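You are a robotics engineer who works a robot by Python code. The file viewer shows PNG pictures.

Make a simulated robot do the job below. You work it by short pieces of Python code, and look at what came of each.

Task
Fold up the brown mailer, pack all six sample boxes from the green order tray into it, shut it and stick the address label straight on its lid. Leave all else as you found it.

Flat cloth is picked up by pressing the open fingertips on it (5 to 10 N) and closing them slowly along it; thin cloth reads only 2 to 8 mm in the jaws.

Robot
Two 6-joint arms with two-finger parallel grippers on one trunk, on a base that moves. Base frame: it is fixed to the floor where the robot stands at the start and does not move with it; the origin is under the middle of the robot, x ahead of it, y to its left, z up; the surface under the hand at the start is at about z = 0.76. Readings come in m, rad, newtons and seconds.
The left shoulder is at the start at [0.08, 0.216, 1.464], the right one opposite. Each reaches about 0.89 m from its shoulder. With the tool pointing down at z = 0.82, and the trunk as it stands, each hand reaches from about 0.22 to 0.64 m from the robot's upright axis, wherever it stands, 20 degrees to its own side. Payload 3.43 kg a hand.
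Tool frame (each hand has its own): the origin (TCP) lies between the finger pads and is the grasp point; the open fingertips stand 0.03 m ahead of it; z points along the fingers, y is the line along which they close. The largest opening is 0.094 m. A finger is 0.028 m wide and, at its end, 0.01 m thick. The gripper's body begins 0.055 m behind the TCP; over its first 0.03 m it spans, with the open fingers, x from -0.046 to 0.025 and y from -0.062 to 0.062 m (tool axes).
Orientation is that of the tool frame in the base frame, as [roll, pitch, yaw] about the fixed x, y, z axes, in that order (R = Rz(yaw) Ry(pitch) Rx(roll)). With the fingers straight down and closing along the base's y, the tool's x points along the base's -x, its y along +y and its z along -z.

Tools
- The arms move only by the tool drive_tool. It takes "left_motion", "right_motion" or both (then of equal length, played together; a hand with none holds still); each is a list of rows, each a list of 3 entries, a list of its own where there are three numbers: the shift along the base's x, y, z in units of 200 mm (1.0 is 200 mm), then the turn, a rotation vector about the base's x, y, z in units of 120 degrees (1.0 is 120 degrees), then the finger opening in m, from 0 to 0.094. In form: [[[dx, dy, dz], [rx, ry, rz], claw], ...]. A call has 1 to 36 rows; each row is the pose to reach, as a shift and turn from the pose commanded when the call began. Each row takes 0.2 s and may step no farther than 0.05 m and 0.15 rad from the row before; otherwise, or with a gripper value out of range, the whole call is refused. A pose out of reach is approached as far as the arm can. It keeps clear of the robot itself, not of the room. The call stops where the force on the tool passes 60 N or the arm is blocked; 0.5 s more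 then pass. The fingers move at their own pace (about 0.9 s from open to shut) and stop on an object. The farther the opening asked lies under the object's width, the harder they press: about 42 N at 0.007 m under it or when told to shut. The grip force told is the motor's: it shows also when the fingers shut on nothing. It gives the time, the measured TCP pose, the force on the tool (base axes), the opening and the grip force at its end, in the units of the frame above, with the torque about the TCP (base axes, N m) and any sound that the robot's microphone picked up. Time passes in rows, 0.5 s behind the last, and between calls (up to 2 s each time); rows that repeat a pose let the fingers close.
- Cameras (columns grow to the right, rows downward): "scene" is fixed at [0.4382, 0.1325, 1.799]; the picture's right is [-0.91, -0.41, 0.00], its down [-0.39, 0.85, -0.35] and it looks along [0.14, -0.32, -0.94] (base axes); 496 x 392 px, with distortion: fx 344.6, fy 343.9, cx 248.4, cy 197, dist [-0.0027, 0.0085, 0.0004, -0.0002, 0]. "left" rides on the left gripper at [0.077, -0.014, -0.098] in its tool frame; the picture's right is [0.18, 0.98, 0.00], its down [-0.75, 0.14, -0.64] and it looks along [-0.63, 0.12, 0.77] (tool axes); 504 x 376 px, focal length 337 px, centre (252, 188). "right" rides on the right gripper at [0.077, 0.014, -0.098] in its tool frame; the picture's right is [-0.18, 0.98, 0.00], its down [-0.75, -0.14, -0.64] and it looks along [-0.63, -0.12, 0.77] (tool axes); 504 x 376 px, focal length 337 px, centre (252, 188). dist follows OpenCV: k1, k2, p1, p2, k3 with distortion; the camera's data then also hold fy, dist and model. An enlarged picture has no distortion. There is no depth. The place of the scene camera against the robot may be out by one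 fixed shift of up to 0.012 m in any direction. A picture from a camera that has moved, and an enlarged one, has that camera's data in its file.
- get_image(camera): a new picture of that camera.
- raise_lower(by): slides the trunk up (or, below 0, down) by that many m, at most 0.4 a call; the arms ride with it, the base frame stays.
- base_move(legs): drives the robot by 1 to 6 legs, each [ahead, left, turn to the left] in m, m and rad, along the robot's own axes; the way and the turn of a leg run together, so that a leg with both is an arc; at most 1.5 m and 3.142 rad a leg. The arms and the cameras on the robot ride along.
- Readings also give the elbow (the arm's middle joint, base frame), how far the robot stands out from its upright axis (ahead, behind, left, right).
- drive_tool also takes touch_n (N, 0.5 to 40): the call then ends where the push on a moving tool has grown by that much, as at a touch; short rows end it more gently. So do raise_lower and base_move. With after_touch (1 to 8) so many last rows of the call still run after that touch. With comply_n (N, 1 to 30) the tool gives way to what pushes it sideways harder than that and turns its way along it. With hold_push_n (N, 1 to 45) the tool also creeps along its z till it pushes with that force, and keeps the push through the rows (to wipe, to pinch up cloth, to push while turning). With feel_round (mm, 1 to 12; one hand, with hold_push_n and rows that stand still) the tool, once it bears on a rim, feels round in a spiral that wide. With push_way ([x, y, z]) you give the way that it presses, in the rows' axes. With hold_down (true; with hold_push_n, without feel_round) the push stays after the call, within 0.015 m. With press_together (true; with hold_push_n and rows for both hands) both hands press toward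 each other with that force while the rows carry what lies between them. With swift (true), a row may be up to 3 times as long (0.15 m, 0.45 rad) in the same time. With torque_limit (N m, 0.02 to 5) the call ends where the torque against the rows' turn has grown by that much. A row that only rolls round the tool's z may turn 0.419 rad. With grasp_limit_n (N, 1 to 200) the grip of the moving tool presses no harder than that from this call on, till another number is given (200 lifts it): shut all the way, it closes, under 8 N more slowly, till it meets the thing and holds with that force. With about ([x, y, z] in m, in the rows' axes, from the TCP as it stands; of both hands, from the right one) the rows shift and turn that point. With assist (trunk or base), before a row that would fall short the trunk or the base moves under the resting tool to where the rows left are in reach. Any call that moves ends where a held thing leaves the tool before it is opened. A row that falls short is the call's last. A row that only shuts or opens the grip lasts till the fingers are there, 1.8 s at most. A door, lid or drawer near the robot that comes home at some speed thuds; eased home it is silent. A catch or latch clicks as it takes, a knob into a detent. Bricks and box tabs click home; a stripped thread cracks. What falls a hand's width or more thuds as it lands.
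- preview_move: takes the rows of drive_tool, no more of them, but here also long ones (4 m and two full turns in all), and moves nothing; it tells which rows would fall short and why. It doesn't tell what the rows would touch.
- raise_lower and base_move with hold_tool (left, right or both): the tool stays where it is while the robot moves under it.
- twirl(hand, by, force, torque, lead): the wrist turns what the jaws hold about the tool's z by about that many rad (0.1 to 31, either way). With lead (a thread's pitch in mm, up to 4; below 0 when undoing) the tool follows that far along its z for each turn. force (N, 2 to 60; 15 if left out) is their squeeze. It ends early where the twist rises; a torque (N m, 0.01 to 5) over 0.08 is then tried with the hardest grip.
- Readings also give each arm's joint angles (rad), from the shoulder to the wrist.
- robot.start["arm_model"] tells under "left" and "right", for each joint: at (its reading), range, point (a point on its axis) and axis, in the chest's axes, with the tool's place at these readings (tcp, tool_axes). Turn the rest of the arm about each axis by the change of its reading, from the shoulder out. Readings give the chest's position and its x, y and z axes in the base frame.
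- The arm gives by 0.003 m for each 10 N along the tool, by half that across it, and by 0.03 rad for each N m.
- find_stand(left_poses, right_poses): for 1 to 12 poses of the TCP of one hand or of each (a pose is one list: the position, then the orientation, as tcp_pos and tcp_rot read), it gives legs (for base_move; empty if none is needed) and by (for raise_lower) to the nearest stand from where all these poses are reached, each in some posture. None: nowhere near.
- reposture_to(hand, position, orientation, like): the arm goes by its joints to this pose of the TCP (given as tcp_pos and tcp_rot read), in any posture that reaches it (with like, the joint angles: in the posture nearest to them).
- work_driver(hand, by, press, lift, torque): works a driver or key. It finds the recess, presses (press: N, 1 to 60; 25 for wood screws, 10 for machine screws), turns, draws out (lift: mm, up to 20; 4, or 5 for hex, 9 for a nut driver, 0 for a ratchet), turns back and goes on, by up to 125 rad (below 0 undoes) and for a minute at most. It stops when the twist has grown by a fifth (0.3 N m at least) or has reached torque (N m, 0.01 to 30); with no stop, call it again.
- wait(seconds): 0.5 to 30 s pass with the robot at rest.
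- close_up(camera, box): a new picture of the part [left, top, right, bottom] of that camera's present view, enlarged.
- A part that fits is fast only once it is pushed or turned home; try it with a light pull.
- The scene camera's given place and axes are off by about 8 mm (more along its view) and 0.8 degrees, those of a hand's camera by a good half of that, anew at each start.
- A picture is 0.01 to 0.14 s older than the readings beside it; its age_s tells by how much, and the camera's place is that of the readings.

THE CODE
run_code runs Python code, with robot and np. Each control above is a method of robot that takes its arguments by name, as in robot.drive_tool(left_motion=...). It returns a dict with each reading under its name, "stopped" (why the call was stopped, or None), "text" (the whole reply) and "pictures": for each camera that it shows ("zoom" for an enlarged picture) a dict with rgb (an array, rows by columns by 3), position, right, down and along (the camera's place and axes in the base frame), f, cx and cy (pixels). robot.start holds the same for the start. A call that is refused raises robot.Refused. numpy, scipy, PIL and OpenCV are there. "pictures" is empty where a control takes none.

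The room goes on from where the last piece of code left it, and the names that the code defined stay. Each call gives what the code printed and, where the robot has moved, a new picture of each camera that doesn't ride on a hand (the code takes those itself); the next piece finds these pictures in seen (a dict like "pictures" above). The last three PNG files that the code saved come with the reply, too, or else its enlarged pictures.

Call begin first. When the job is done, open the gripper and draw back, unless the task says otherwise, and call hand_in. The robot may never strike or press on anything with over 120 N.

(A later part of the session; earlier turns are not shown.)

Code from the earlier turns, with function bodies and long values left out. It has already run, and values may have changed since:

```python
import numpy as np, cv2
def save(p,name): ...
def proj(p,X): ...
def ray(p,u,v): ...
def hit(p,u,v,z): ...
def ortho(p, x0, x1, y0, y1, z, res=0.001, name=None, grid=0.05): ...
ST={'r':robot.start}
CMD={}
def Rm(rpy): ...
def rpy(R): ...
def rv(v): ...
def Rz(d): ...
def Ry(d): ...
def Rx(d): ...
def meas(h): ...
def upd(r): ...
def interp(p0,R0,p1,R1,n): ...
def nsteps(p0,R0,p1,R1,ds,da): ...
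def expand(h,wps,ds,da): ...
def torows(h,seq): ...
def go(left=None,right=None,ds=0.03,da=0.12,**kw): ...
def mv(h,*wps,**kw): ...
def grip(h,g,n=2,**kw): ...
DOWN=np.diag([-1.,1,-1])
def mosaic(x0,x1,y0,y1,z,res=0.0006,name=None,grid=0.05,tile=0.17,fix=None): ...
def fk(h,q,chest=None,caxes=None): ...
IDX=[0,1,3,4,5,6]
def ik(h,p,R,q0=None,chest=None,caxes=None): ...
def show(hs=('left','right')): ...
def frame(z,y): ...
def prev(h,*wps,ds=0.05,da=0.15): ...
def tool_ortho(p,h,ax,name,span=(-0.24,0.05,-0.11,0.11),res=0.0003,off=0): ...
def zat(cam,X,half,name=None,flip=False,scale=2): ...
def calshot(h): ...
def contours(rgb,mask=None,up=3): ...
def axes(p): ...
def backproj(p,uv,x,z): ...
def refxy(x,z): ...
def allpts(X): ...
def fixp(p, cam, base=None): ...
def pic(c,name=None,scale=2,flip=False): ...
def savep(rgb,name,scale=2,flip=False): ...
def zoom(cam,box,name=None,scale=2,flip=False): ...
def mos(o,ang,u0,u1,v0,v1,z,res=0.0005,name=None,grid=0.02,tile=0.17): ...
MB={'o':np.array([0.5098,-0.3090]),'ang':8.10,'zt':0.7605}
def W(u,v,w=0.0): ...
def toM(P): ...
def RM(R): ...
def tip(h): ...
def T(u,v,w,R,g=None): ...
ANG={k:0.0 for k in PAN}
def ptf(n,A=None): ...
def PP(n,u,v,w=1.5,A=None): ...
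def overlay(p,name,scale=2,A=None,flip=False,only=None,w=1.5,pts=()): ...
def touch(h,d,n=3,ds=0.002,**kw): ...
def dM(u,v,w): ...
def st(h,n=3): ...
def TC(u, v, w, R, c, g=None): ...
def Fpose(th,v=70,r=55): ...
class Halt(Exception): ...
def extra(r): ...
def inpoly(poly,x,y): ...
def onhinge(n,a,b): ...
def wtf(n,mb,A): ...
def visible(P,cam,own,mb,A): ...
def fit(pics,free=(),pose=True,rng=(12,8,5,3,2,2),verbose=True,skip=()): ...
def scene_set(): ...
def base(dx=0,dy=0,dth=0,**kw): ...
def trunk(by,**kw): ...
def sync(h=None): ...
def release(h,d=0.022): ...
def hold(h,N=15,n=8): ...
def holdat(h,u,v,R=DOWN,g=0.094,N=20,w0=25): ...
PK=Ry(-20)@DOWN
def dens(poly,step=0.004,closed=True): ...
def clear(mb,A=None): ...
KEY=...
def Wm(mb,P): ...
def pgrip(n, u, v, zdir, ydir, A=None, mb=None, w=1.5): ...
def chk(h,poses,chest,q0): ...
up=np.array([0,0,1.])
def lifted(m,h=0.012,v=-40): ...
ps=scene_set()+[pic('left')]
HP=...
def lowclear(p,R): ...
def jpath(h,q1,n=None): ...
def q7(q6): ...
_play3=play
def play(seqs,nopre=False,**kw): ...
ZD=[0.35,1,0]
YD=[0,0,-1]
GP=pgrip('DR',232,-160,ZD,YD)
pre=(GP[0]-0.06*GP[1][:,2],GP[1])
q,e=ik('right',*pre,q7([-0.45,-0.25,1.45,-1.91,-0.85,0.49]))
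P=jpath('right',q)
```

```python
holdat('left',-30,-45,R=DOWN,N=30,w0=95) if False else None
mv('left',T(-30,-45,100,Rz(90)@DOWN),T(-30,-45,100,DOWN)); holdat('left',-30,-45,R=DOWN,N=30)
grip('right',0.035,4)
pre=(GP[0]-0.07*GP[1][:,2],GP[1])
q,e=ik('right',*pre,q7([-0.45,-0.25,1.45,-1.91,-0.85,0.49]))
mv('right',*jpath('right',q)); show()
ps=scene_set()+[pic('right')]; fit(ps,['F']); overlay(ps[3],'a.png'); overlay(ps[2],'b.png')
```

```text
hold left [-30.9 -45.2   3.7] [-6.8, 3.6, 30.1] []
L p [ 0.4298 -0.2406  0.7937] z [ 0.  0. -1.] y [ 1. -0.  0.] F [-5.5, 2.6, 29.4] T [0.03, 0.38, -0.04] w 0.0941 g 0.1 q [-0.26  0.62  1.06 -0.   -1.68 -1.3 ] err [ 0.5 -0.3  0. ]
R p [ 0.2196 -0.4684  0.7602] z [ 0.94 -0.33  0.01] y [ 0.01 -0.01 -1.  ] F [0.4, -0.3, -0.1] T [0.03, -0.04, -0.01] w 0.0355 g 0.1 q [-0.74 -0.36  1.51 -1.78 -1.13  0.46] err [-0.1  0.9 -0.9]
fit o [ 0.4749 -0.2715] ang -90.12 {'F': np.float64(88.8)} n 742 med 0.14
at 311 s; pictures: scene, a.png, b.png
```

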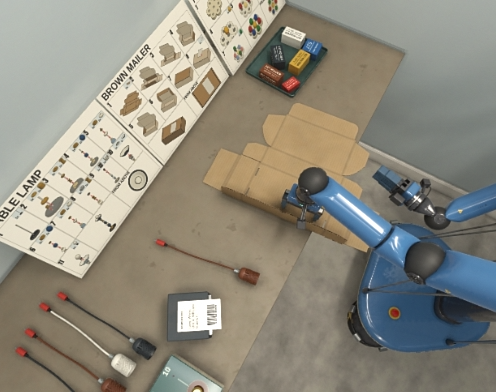

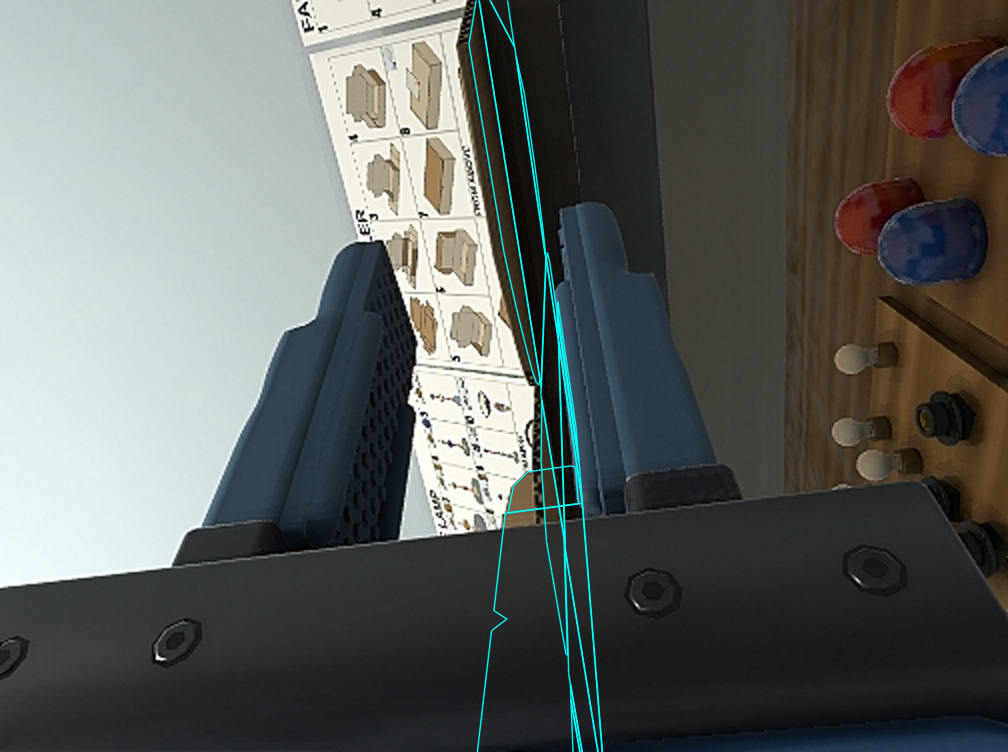

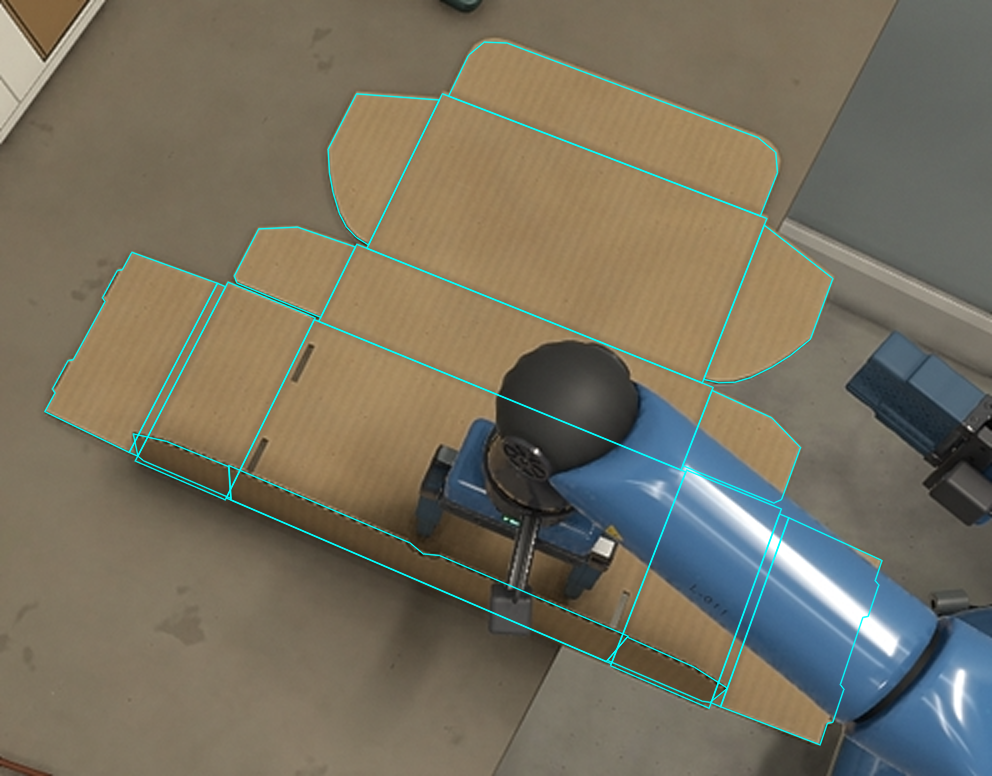

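```python
GU,GV=232,-161
def BP(b,l): return pgrip('DR',GU,GV,ZD,YD,A=dict(ANG,B=b,lid=l))
mv('right',BP(0.7,0),ds=0.01); grip('right',0.0,5,grasp_limit_n=40); show(['right'])
def ft(h):
    r=ST['r']; Z=Rz(MB['ang']); print('   F(M)',np.round(np.array(r[h+'_force'])@Z,1),'T(M)',np.round(np.array(r[h+'_ft_torque'])@Z,2),'w',r[h+'_gripper_width'],'err',np.round((meas(h)[0]-CMD[h][0])@Z*1000,1))
b0=0
for b in (8,20,40,60):
    mv('right',*[BP(x,0) for x in np.linspace(b0,b,int((b-b0)/2.5)+1)[1:]]); b0=b; print(b,end=''); ft('right')
ANG['B']=60
ps=scene_set()+[pic('right')]; fit(ps,['B','lid']); overlay(ps[3],'a.png'); overlay(ps[2],'b.png')
```

```text
R p [ 0.2849 -0.4933  0.7643] z [ 0.94 -0.33  0.01] y [ 0.01 -0.01 -1.  ] F [-0.3, 0.1, -0.5] T [0.0, 0.02, -0.01] w 0.0063 g 42.5 q [-0.46 -0.25  1.44 -1.93 -0.87  0.51] err [-0.2 -0.1  0.5]
8   F(M) [ 0.2  2.3 -1. ] T(M) [-0.03  0.02 -0.09] w 0.0063 err [-0.8 -0.6 -1.2]
20   F(M) [ 1.2  0.2 -2. ] T(M) [-0.13 -0.02 -0.03] w 0.0063 err [ 0.1  1.2 -1.4]
40   F(M) [-0.9  1.7 -4.5] T(M) [-0.11 -0.09 -0.05] w 0.0063 err [ 0.2  2.  -0.8]
60   F(M) [ 0.5  1.1 -1.9] T(M) [-0.07 -0.01 -0.1 ] w 0.0063 err [ 1.1 -0.  -0.9]
fit o [ 0.4756 -0.2719] ang -90.17 {'B': np.float64(52.8), 'lid': np.float64(9.3)} n 691 med 0.13
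at 321 s; pictures: scene, a.png, b.png
```

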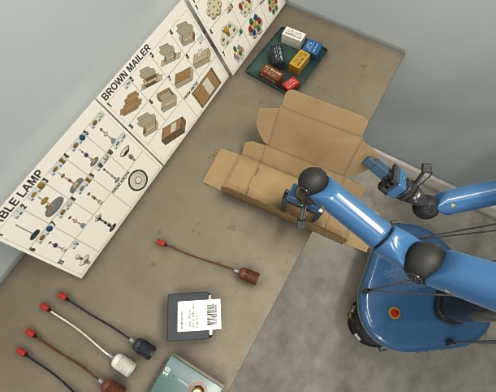

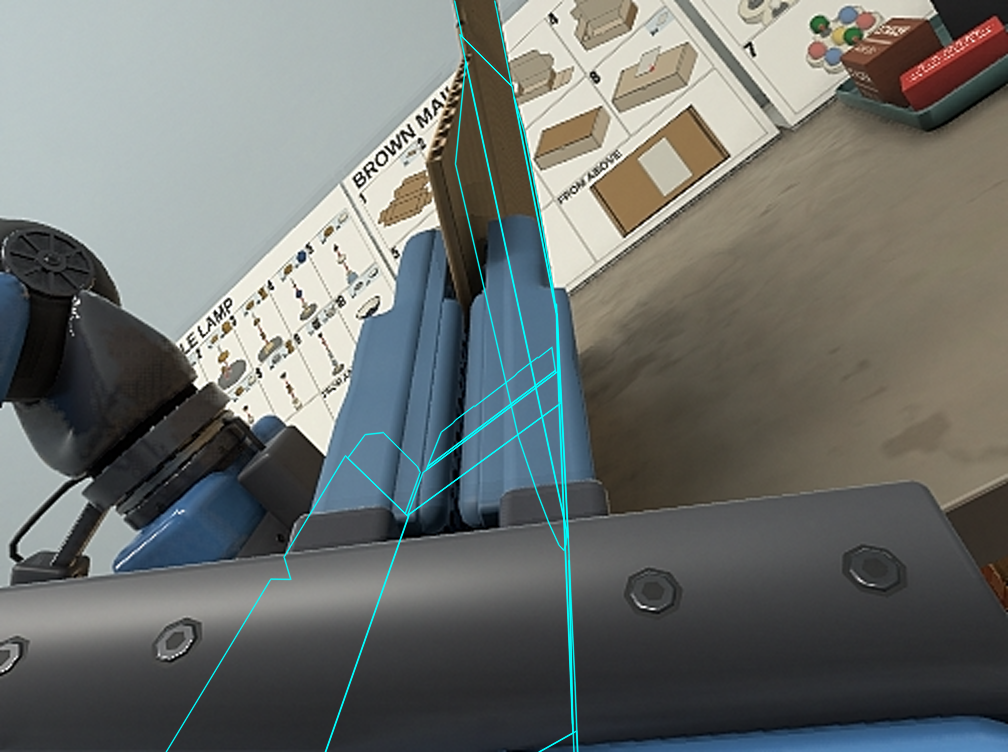

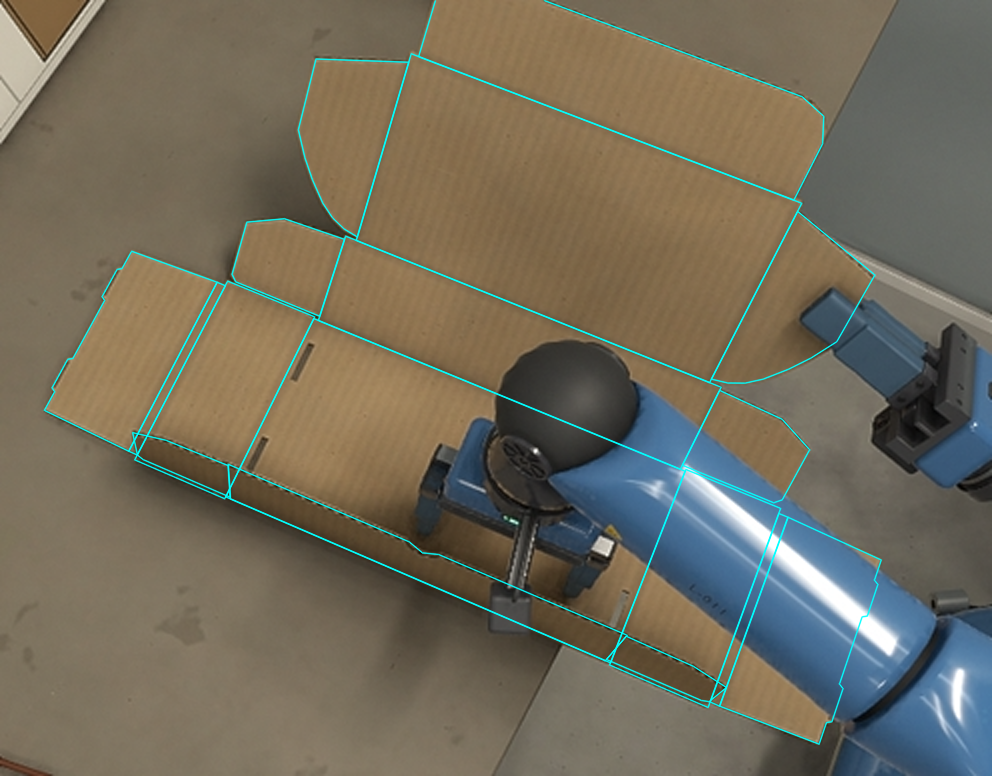

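```python
grip('right',0.014,3)
GU,GV=230,-170
mv('right',BP(60,0),ds=0.003); grip('right',0.0,4); ft('right')
ps=scene_set()+[pic('right')]; fit(ps,['B','lid','DR']); overlay(ps[3],'a.png'); overlay(ps[2],'b.png')
```

```text
F(M) [4.2 0.4 0.5] T(M) [ 0.01 -0.19 -0.35] w 0.0017 err [ 0.8 -0.5  0.7]
fit o [ 0.4757 -0.272 ] ang -90.19 {'B': np.float64(56.5), 'lid': np.float64(4.1), 'DR': np.float64(1.4)} n 707 med 0.11
at 324 s; pictures: scene, a.png, b.png
```

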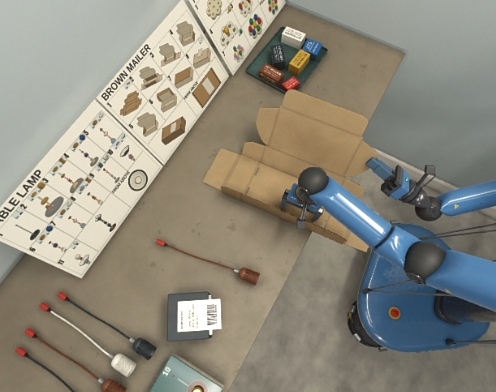

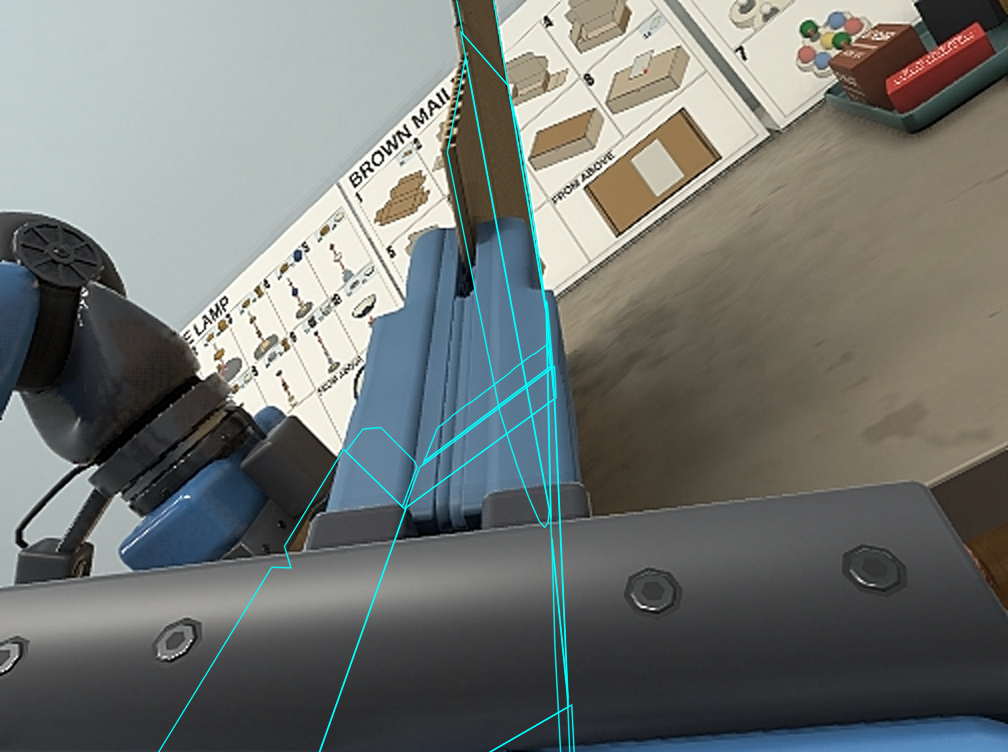

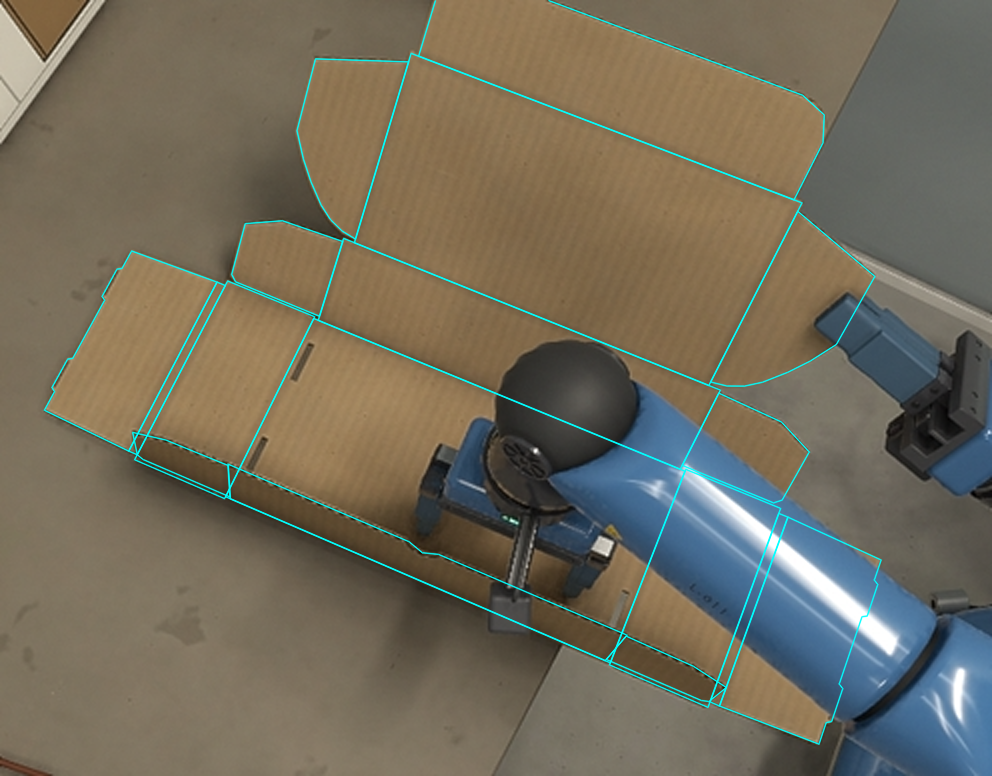

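```python
cur=[60,0]
def bgo(b,l):
    n=int(max(abs(b-cur[0]),abs(l-cur[1]))/2.5)+1
    mv('right',*[BP(cur[0]+(b-cur[0])*k/n,cur[1]+(l-cur[1])*k/n) for k in range(1,n+1)]); cur[:]=[b,l]; print(b,l,end=''); ft('right')
bgo(72,-10); bgo(85,-20); bgo(95,-28)
ANG['B']=90; ANG['lid']=-22
ps=scene_set()+[pic('right')]; fit(ps,['B','lid','DR']); overlay(ps[3],'a.png'); overlay(ps[2],'b.png')
```

```text
72 -10   F(M) [ 6.1 -3.1  1.3] T(M) [-0.23 -0.51 -0.34] w 0.0017 err [ 3.3 -1.4 -0.4]
85 -20   F(M) [ 9.9 -2.9  7.3] T(M) [-0.18 -0.71 -0.42] w 0.0018 err [1.8 0.3 0.5]
95 -28   F(M) [ 9.7 -3.3  6.9] T(M) [-0.08 -0.8  -0.4 ] w 0.0018 err [ 3.  -0.5  2.3]
fit o [ 0.4759 -0.2715] ang -90.35 {'B': np.float64(88.0), 'lid': np.float64(-18.8), 'DR': np.float64(0.9)} n 656 med 0.13
at 328 s; pictures: scene, a.png, b.png
```

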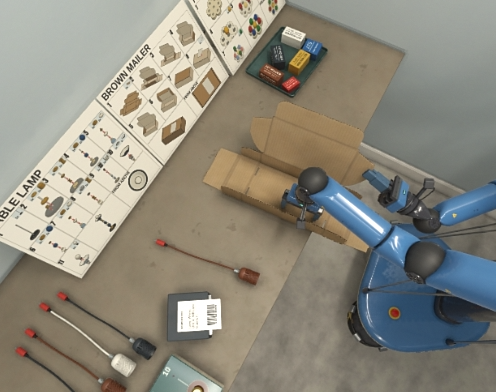

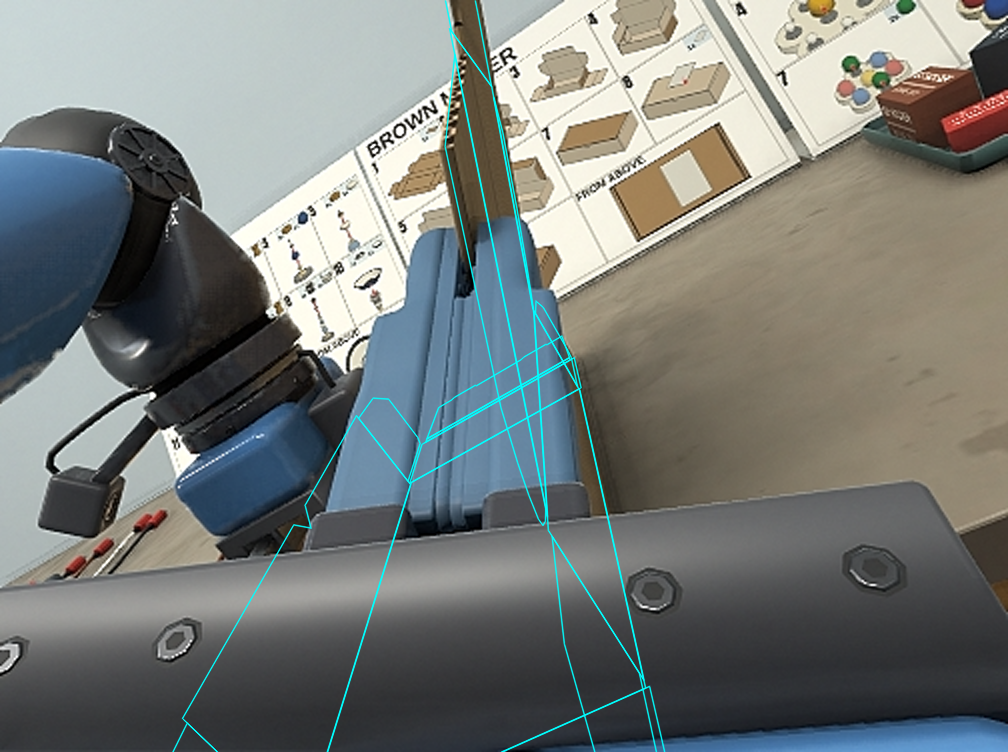

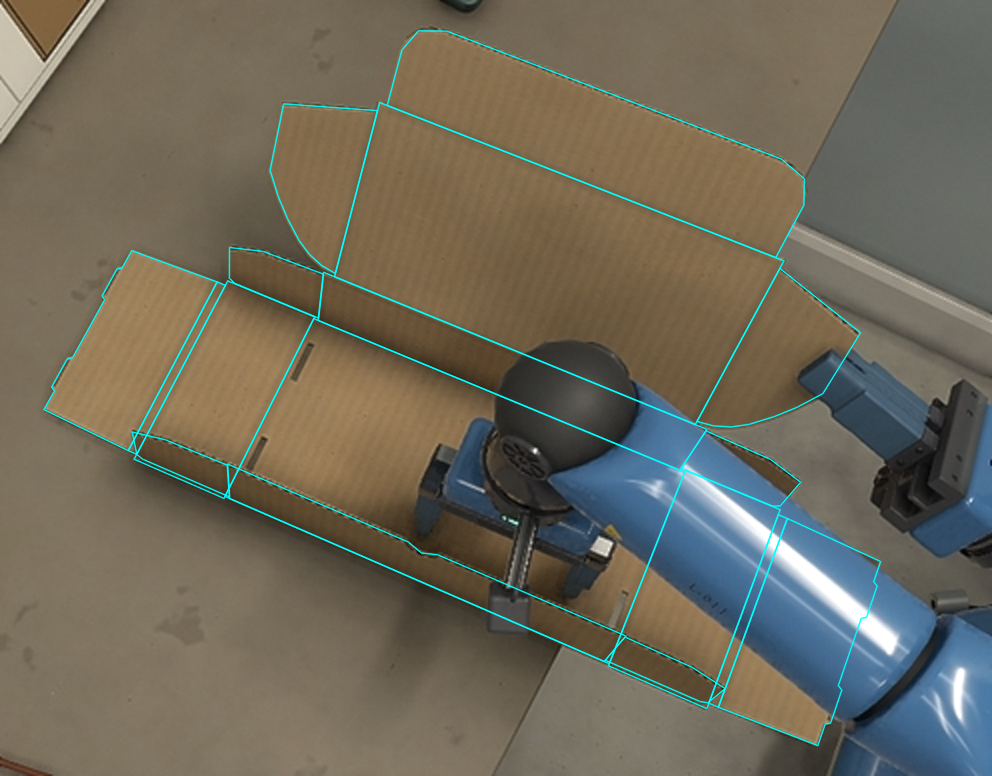

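```python
bgo(110,-39); bgo(125,-50); bgo(134,-56)
ANG['B']=128; ANG['lid']=-48
ps=scene_set()+[pic('right'),pic('left')]; fit(ps,['B','lid','DR']); overlay(ps[4],'a.png',flip=True); overlay(ps[2],'b.png')
```

```text
110 -39   F(M) [ 6.7 -2.4  8.7] T(M) [ 0.01 -0.59 -0.2 ] w 0.0017 err [ 0.6 -1.3  2.6]
125 -50   F(M) [ 3.7 -3.7 10.8] T(M) [ 0.01 -0.43 -0.12] w 0.0016 err [ 1.4 -0.6  4.7]
134 -56   F(M) [ 4.2 -3.   9.6] T(M) [-0.05 -0.46 -0.14] w 0.0019 err [-0.2 -1.4  3.9]
fit o [ 0.476  -0.2714] ang -90.45 {'B': np.float64(130.5), 'lid': np.float64(-51.5), 'DR': np.float64(0.9)} n 628 med 0.19
at 333 s; pictures: scene, a.png, b.png
```

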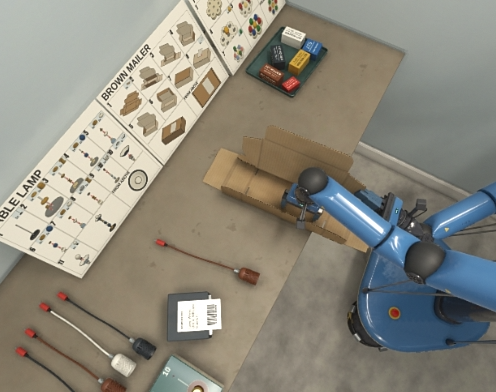

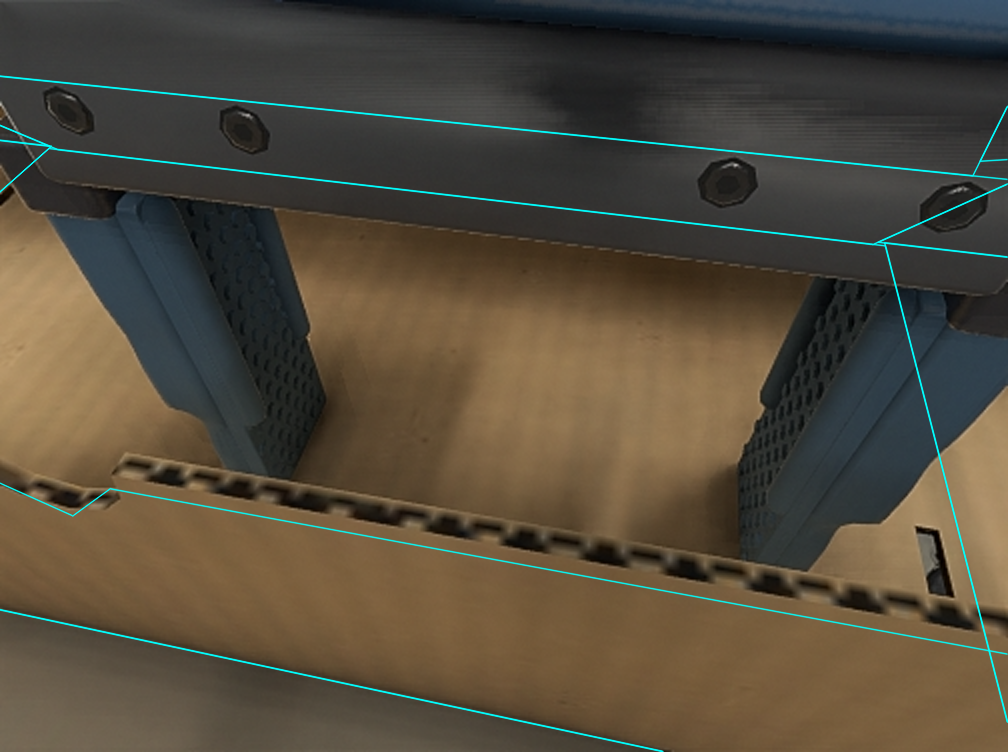

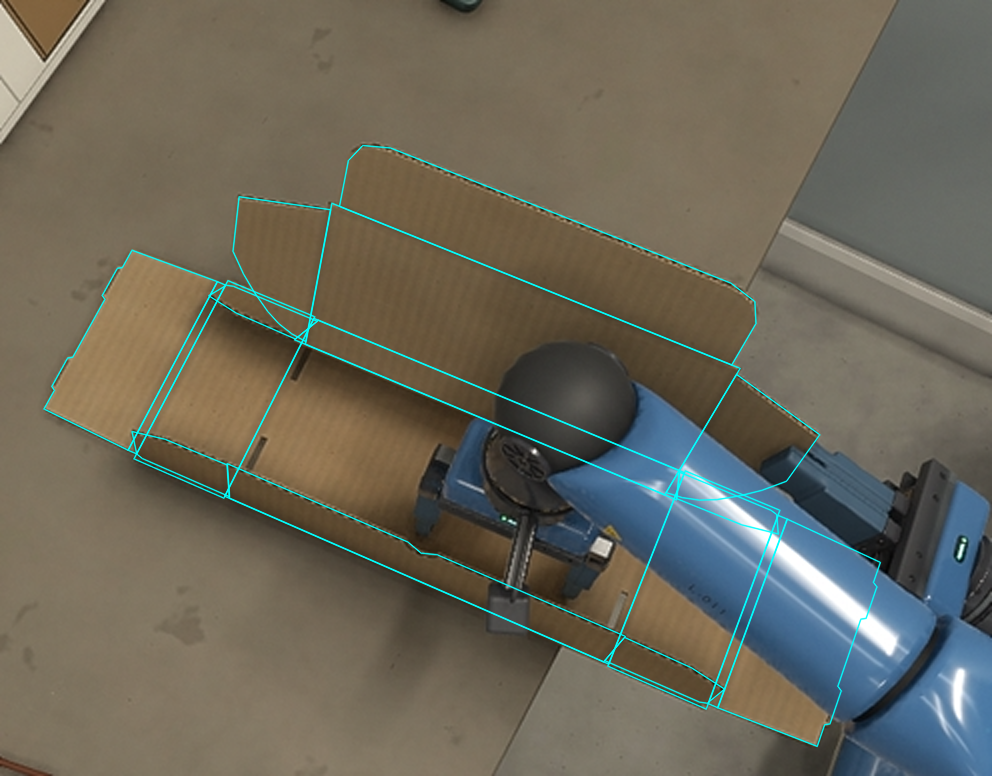

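```python
bgo(112,-46); bgo(98,-39); bgo(90,-34)
grip('right',0.05,4); ft('right')
ANG['B']=89; ANG['lid']=-33; ANG['F']=91.5
ps=scene_set()+[pic('right'),pic('left')]; fit(ps,['B','lid','DR']); overlay(ps[3],'a.png'); overlay(ps[0],'b.png')
```

```text
112 -46   F(M) [ 2.  -0.2  3.5] T(M) [ 0.13 -0.25 -0.13] w 0.0017 err [-0.5  0.3  2.5]
98 -39   F(M) [ 2.4 -0.7  5.2] T(M) [-0.1  -0.02  0.13] w 0.0017 err [-0.8 -0.2  0.5]
90 -34   F(M) [ 1.9 -0.8  2.3] T(M) [ 0.11 -0.05 -0.03] w 0.0017 err [-0.8 -0.   0.6]
   F(M) [ 0.2  0.  -0.5] T(M) [0.01 0.   0.03] w 0.0505 err [-0.4 -0.7 -0.4]
fit o [ 0.4762 -0.2713] ang -90.36 {'B': np.float64(83.3), 'lid': np.float64(-28.6), 'DR': np.float64(-1.0)} n 734 med 0.21
at 340 s; pictures: scene, a.png, b.png
```

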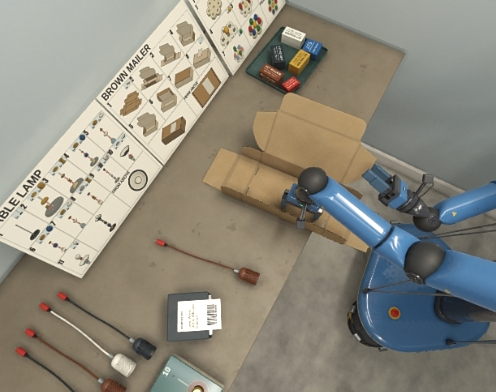

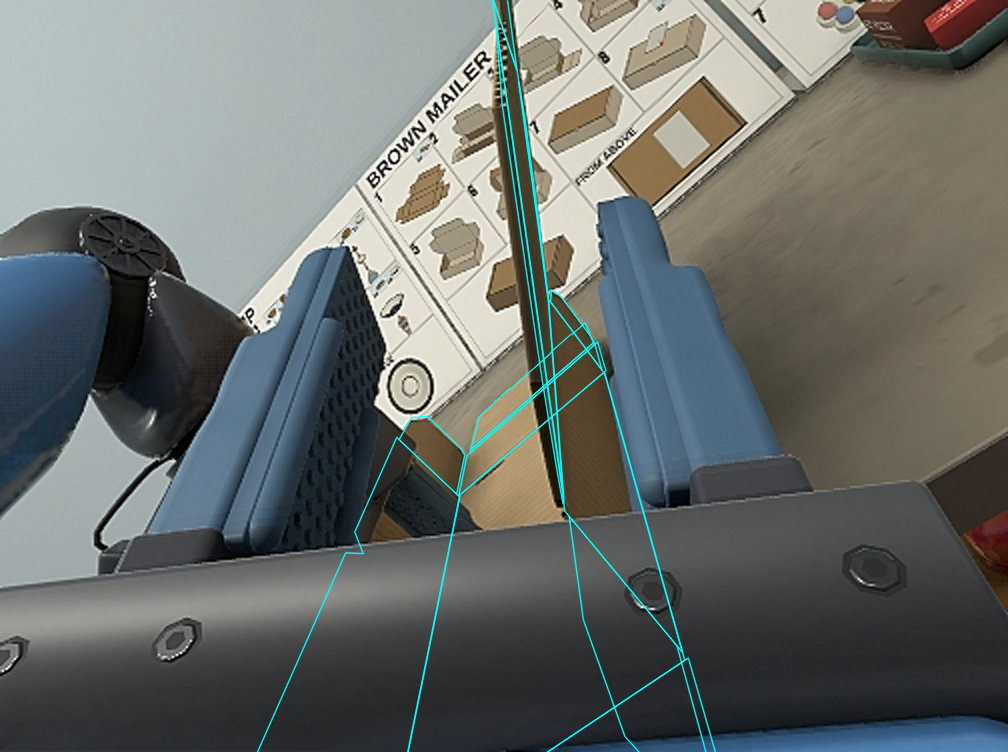

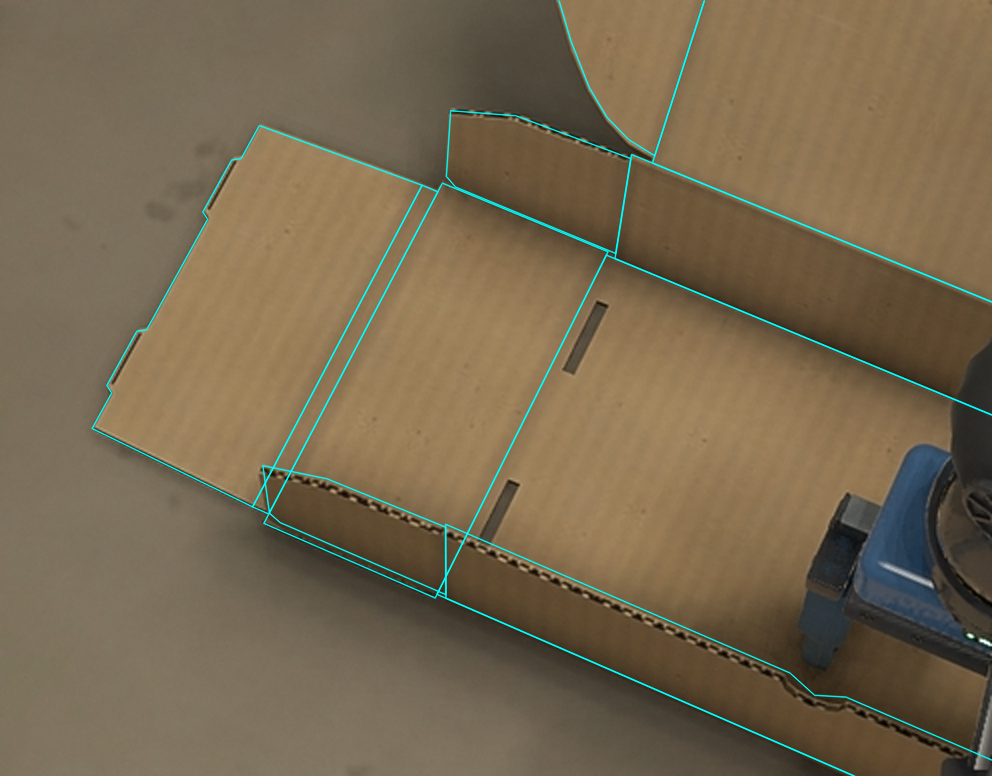

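```python
ANG['F']=89; cur[:]=[ANG['B'],ANG['lid']]
mv('right',BP(*cur)); grip('right',0.0,5); ft('right')
bgo(110,-45); bgo(130,-57); bgo(141,-64)
ANG['B']=138; ANG['lid']=-60
ps=scene_set(); fit(ps,['B','lid'])
bgo(115,-50); bgo(90,-34)
grip('right',0.05,4); ft('right')
ANG['B']=89; ANG['lid']=-33
ps=scene_set()+[pic('right')]; fit(ps,['B','lid','F']); overlay(ps[3],'a.png'); overlay(ps[0],'b.png')
```

```text
F(M) [ 0.6 -0.5  0. ] T(M) [-0.02 -0.   -0.03] w 0.0014 err [ 0.2 -0.2 -0.2]
110 -45   F(M) [ 2.6 -0.1  2.3] T(M) [ 0.04 -0.26 -0.14] w 0.0014 err [1.7 0.1 1.2]
130 -57   F(M) [ 4.1 -1.1  5.6] T(M) [-0.19 -0.44 -0.1 ] w 0.0014 err [ 0.5 -0.4  2.3]
141 -64   F(M) [ 5.9 -3.   9.9] T(M) [-0.2  -0.55 -0.2 ] w 0.0016 err [-0.2 -1.   3.6]
fit o [ 0.476  -0.2716] ang -90.41 {'B': np.float64(136.7), 'lid': np.float64(-58.0)} n 542 med 0.16
115 -50   F(M) [ 2.7 -1.3  1.2] T(M) [-0.06 -0.18 -0.08] w 0.0018 err [ 0.2 -0.8  0.9]
90 -34   F(M) [-0.1 -0.5  0.8] T(M) [ 0.07  0.05 -0.02] w 0.0018 err [-1.7  0.  -0.8]
   F(M) [-0.6 -0.1 -0.2] T(M) [0.01 0.02 0.01] w 0.0501 err [-1.2  0.  -0.8]
fit o [ 0.4764 -0.2718] ang -90.30 {'B': np.float64(89.2), 'lid': np.float64(-32.1), 'F': np.float64(89.2)} n 713 med 0.2
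at 355 s; pictures: scene, a.png, b.png
```

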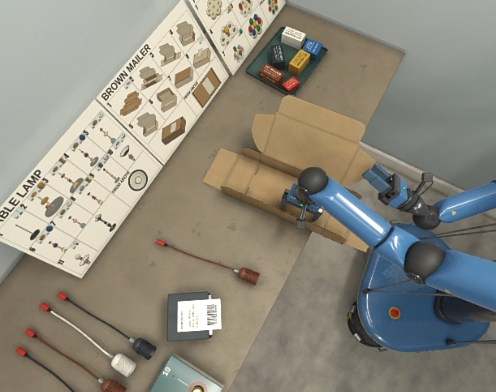

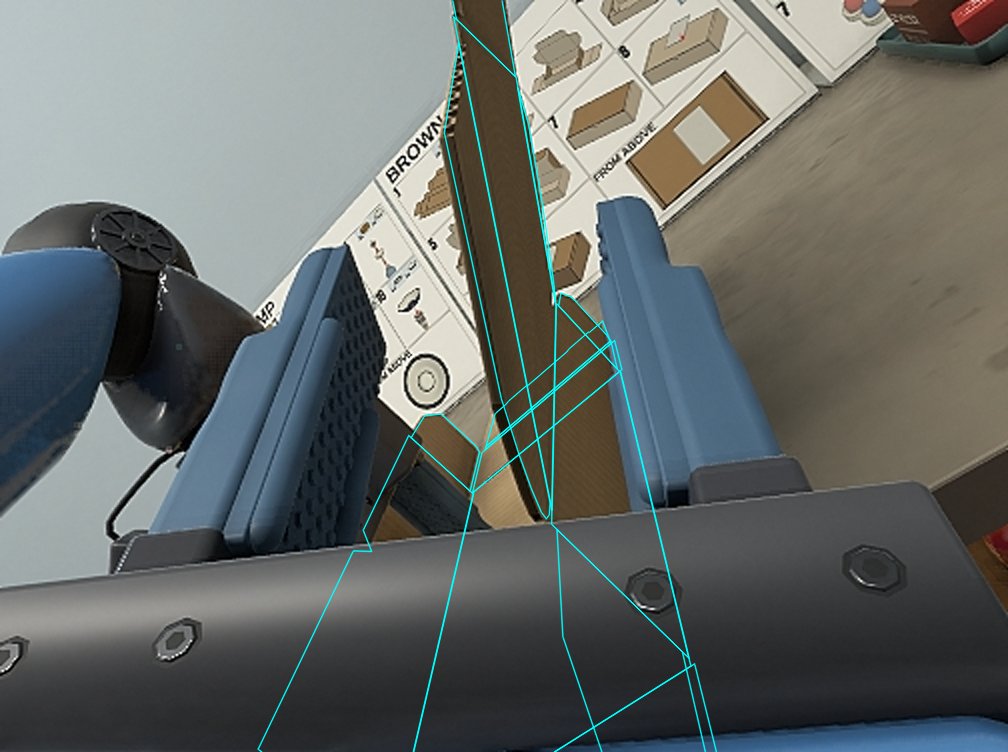

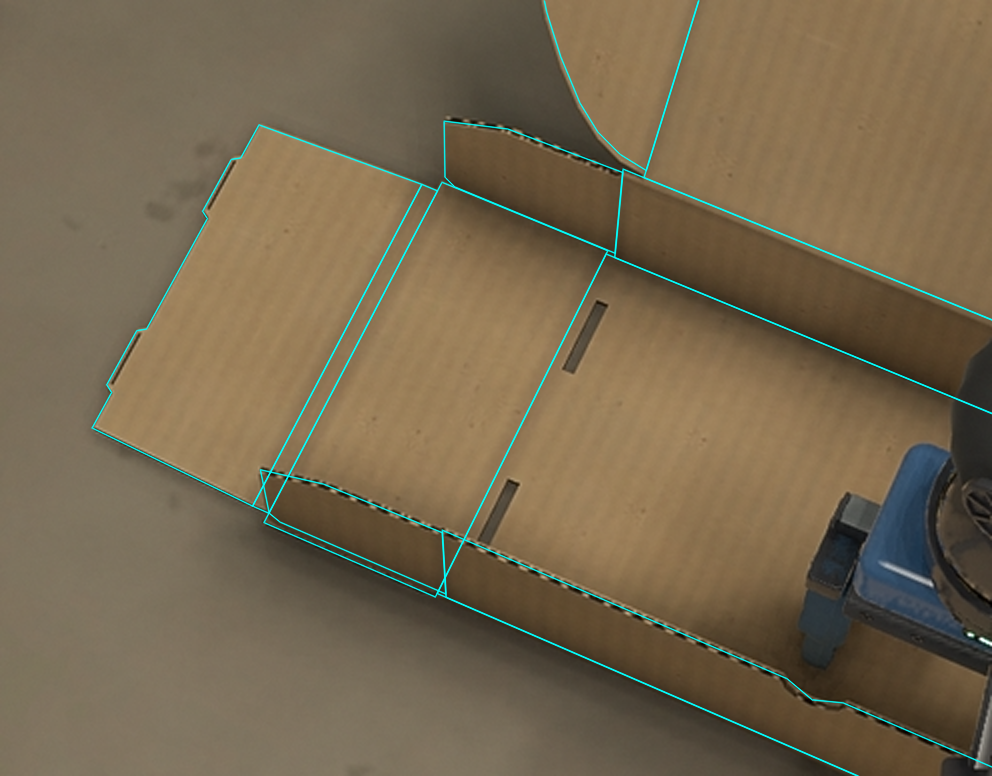

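```python
p,R=CMD['right']; mv('right',(p-0.05*R[:,2],R),ds=0.015)
q,e=ik('right',np.array([0.24,-0.64,0.90]),Ry(-30)@DOWN,q7([0.3,-0.1,2.2,0.1,-1.6,-0.3])); print(q,e)
P=jpath('right',q)
print(np.round([p+0.03*R[:,2] for p,R in P[::4]],3))
mv('right',*P)
release('left'); mv('left',T(-30,-45,95,DOWN)); mv('left',T(-40,-45,95,Rz(90)@DOWN,0.04))
A90=dict(ANG,F=90)
def lifted(m,h=0.012,v=-40):
    p,R=pgrip('F',-119,v,[1,0,0],[0,0,-1],A=A90,mb=m); return (p+h*up,R)
KEY=np.array([np.r_[MB['o'],MB['ang']],[0.462,-0.275,-70],[0.445,-0.30,-48],[0.43,-0.322,-28],[0.411,-0.325,-5.4]])
for a,b in zip(KEY[:-1],KEY[1:]):
    for s in (0,0.5,1): m=a+(b-a)*s; print(np.round(m,3),clear(m))
mv('left',lifted(KEY[0],0.045)); mv('left',lifted(KEY[0],0.0),ds=0.012); grip('left',0.0,5,grasp_limit_n=35); show()
```

```text
[ 0.43361503 -0.09703305  0.          2.33642877  0.21454814 -1.75598071 -0.34311055] 3.03801695159757e-08
[[ 0.269 -0.408  0.887]
 [ 0.287 -0.5    0.869]
 [ 0.283 -0.569  0.844]
 [ 0.27  -0.612  0.82 ]
 [ 0.259 -0.633  0.807]
 [ 0.255 -0.639  0.811]
 [ 0.256 -0.64   0.834]
 [ 0.255 -0.64   0.874]]
[  0.476  -0.272 -90.295] {'tray': 279, 'holder': 185, 'board': 128}
[  0.469  -0.273 -80.148] {'tray': 297, 'holder': 173, 'board': 133}
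[  0.462  -0.275 -70.   ] {'tray': 305, 'holder': 132, 'board': 146}
[  0.462  -0.275 -70.   ] {'tray': 305, 'holder': 132, 'board': 146}
[  0.454  -0.288 -59.   ] {'tray': 295, 'holder': 100, 'board': 170}
[  0.445  -0.3   -48.   ] {'tray': 276, 'holder': 74, 'board': 203}
[  0.445  -0.3   -48.   ] {'tray': 276, 'holder': 74, 'board': 203}
[  0.438  -0.311 -38.   ] {'tray': 252, 'holder': 47, 'board': 241}
[  0.43   -0.322 -28.   ] {'tray': 223, 'holder': 31, 'board': 285}
[  0.43   -0.322 -28.   ] {'tray': 223, 'holder': 31, 'board': 285}
[  0.42   -0.324 -16.7  ] {'tray': 192, 'holder': 28, 'board': 343}
[ 0.411 -0.325 -5.4  ] {'tray': 154, 'holder': 34, 'board': 391}
L p [ 0.4368 -0.1979  0.8351] z [-0.01 -0.   -1.  ] y [ 0.01  1.   -0.  ] F [0.1, 0.3, 0.1] T [-0.01, -0.02, 0.02] w 0.0024 g 41.7 q [-0.19  0.61  1.22  0.   -1.83  0.18] err [ 0.  -0.2 -0.9]
R p [ 0.2441 -0.6417  0.899 ] z [ 0.5   0.   -0.87] y [-0.01  1.    0.  ] F [0.7, 0.4, 0.5] T [0.0, 0.01, 0.01] w 0.0501 g 0.1 q [ 0.44 -0.09  2.33  0.22 -1.76 -0.35] err [ 3.6 -1.3 -1.1]
at 372 s; pictures: scene
```

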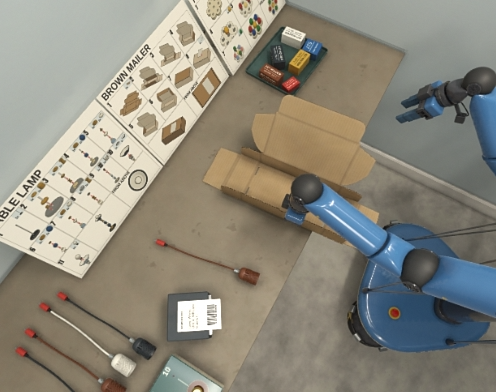

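```python
mv('left',lifted(KEY[0],0.006),ds=0.004)
mv('left',*[lifted(k,0.006) for k in KEY[1:]],ds=0.008,da=0.05); show(['left'])
mv('left',lifted(KEY[-1],0.0003),ds=0.003); grip('left',0.04,4)
mv('left',lifted(KEY[-1],0.05),ds=0.015)
MB['o']=KEY[-1][:2].copy(); MB['ang']=KEY[-1][2]
ps=scene_set()+[pic('left')]; fit(ps,['F','B','lid']); overlay(ps[2],'a.png'); overlay(ps[1],'b.png')
```

```text
L p [ 0.3317 -0.358   0.8422] z [-0.  0. -1.] y [-1.   0.1  0. ] F [0.0, 0.1, 0.1] T [-0.08, 0.02, -0.03] w 0.0024 g 41.8 q [-0.54  0.49  1.44  0.   -1.93  2.01] err [-1.5 -0.1 -0.2]
Traceback (most recent call last):
  File "code50", line 5, in <module>
    mv('left',lifted(KEY[-1],0.05),ds=0.015)
    ~~^^^^^^^^^^^^^^^^^^^^^^^^^^^^^^^^^^^^^^
  File "code4", line 66, in mv
    def mv(h,*wps,**kw): return go(**{h:list(wps)},**kw)
                                ~~^^^^^^^^^^^^^^^^^^^^^^
  File "code4", line 65, in go
    return play(seqs,**kw)
  File "code41", line 8, in play
    if 'every row is in reach' not in t: raise Halt('preview: '+t)
                                         ^^^^^^^^^^^^^^^^^^^^^^^^^
Halt: preview: left hand would fall short: row 4 (row 4: joint 5 at its end (1 is at the shoulder); short by 0.014 m and 0.0 rad; the last pose is in reach with the trunk moved by 0.05 m; with assist the robot looks for a place from which the rows are in reach)
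at 382 s; pictures: scene
```

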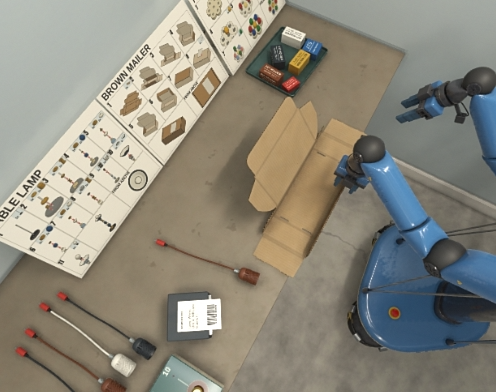

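```python
trunk(0.09); base(0.09,-0.01,hold_tool='left'); show()
MB['o']=KEY[-1][:2].copy(); MB['ang']=KEY[-1][2]
mv('left',T(-100,120,125,Rz(40)@PK),T(-130,250,110,PK))
ps=scene_set()+[pic('left')]; fit(ps,['F','B','lid']); overlay(ps[2],'a.png'); overlay(ps[1],'b.png')
```

```text
trunk [-0.1867, -0.3098, 1.3611] None []
base [-0.1243, -0.3176, -0.001] None ['cut short: leg 1']
L p [ 0.3337 -0.3578  0.9267] z [ 0. -0. -1.] y [-1.   0.1 -0. ] F [0.3, 0.4, 0.0] T [-0.01, 0.0, -0.02] w 0.0401 g 0.1 q [-0.6   0.33  1.68  0.   -2.01  2.07] err [0. 0. 0.]
R p [ 0.3079 -0.6473  0.989 ] z [ 0.5   0.   -0.87] y [-0.  1.  0.] F [0.2, 0.2, -0.5] T [-0.02, -0.03, -0.01] w 0.0501 g 0.1 q [ 0.44 -0.09  2.34  0.22 -1.76 -0.35] err [0. 0. 0.]
  > cut short: leg 1
Traceback (most recent call last):
  File "code51", line 4, in <module>
    mv('left',T(-100,120,125,Rz(40)@PK),T(-130,250,110,PK))
    ~~^^^^^^^^^^^^^^^^^^^^^^^^^^^^^^^^^^^^^^^^^^^^^^^^^^^^^
  File "code4", line 66, in mv
    def mv(h,*wps,**kw): return go(**{h:list(wps)},**kw)
                                ~~^^^^^^^^^^^^^^^^^^^^^^
  File "code4", line 65, in go
    return play(seqs,**kw)
  File "code41", line 8, in play
    if 'every row is in reach' not in t: raise Halt('preview: '+t)
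                                         ^^^^^^^^^^^^^^^^^^^^^^^^^
Halt: preview: left hand would fall short: row 2 (row 2: joint 5 at its end (1 is at the shoulder); short by 0.02 m and 0.122 rad; another posture of the arm reaches the last pose; with assist the robot looks for a place from which the rows are in reach)
at 386 s; pictures: scene
```

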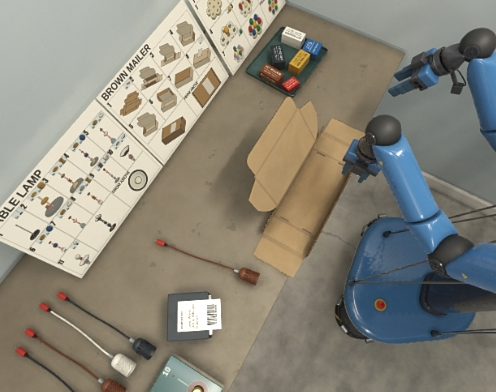

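```python
mv('left',T(-74,-40,100,Rz(90)@DOWN),T(-100,120,100,Ry(-20)@Rz(40)@DOWN),T(-130,250,100,PK))
ps=scene_set()+[pic('left')]; fit(ps,['F','B','lid']); overlay(ps[2],'a.png'); overlay(ps[1],'b.png'); show()
```

```text
fit o [ 0.4113 -0.3241] ang -5.83 {'F': np.float64(90.2), 'B': np.float64(89.8), 'lid': np.float64(-33.7)} n 692 med 0.16
L p [ 0.2955 -0.0622  0.8868] z [ 0.34 -0.03 -0.94] y [0.1 1.  0. ] F [-1.0, 0.5, -0.7] T [0.01, 0.04, 0.03] w 0.0401 g 0.1 q [ 0.17 -0.2   2.14  0.09 -1.61 -0.25] err [ 0.3  0.4 -0.7]
R p [ 0.3084 -0.6473  0.9887] z [ 0.5   0.   -0.87] y [-0.  1.  0.] F [-0.6, 0.4, -0.7] T [0.0, 0.0, -0.01] w 0.0501 g 0.0 q [ 0.44 -0.09  2.34  0.22 -1.76 -0.35] err [ 0.5  0.  -0.3]
at 389 s; pictures: scene, a.png, b.png
```

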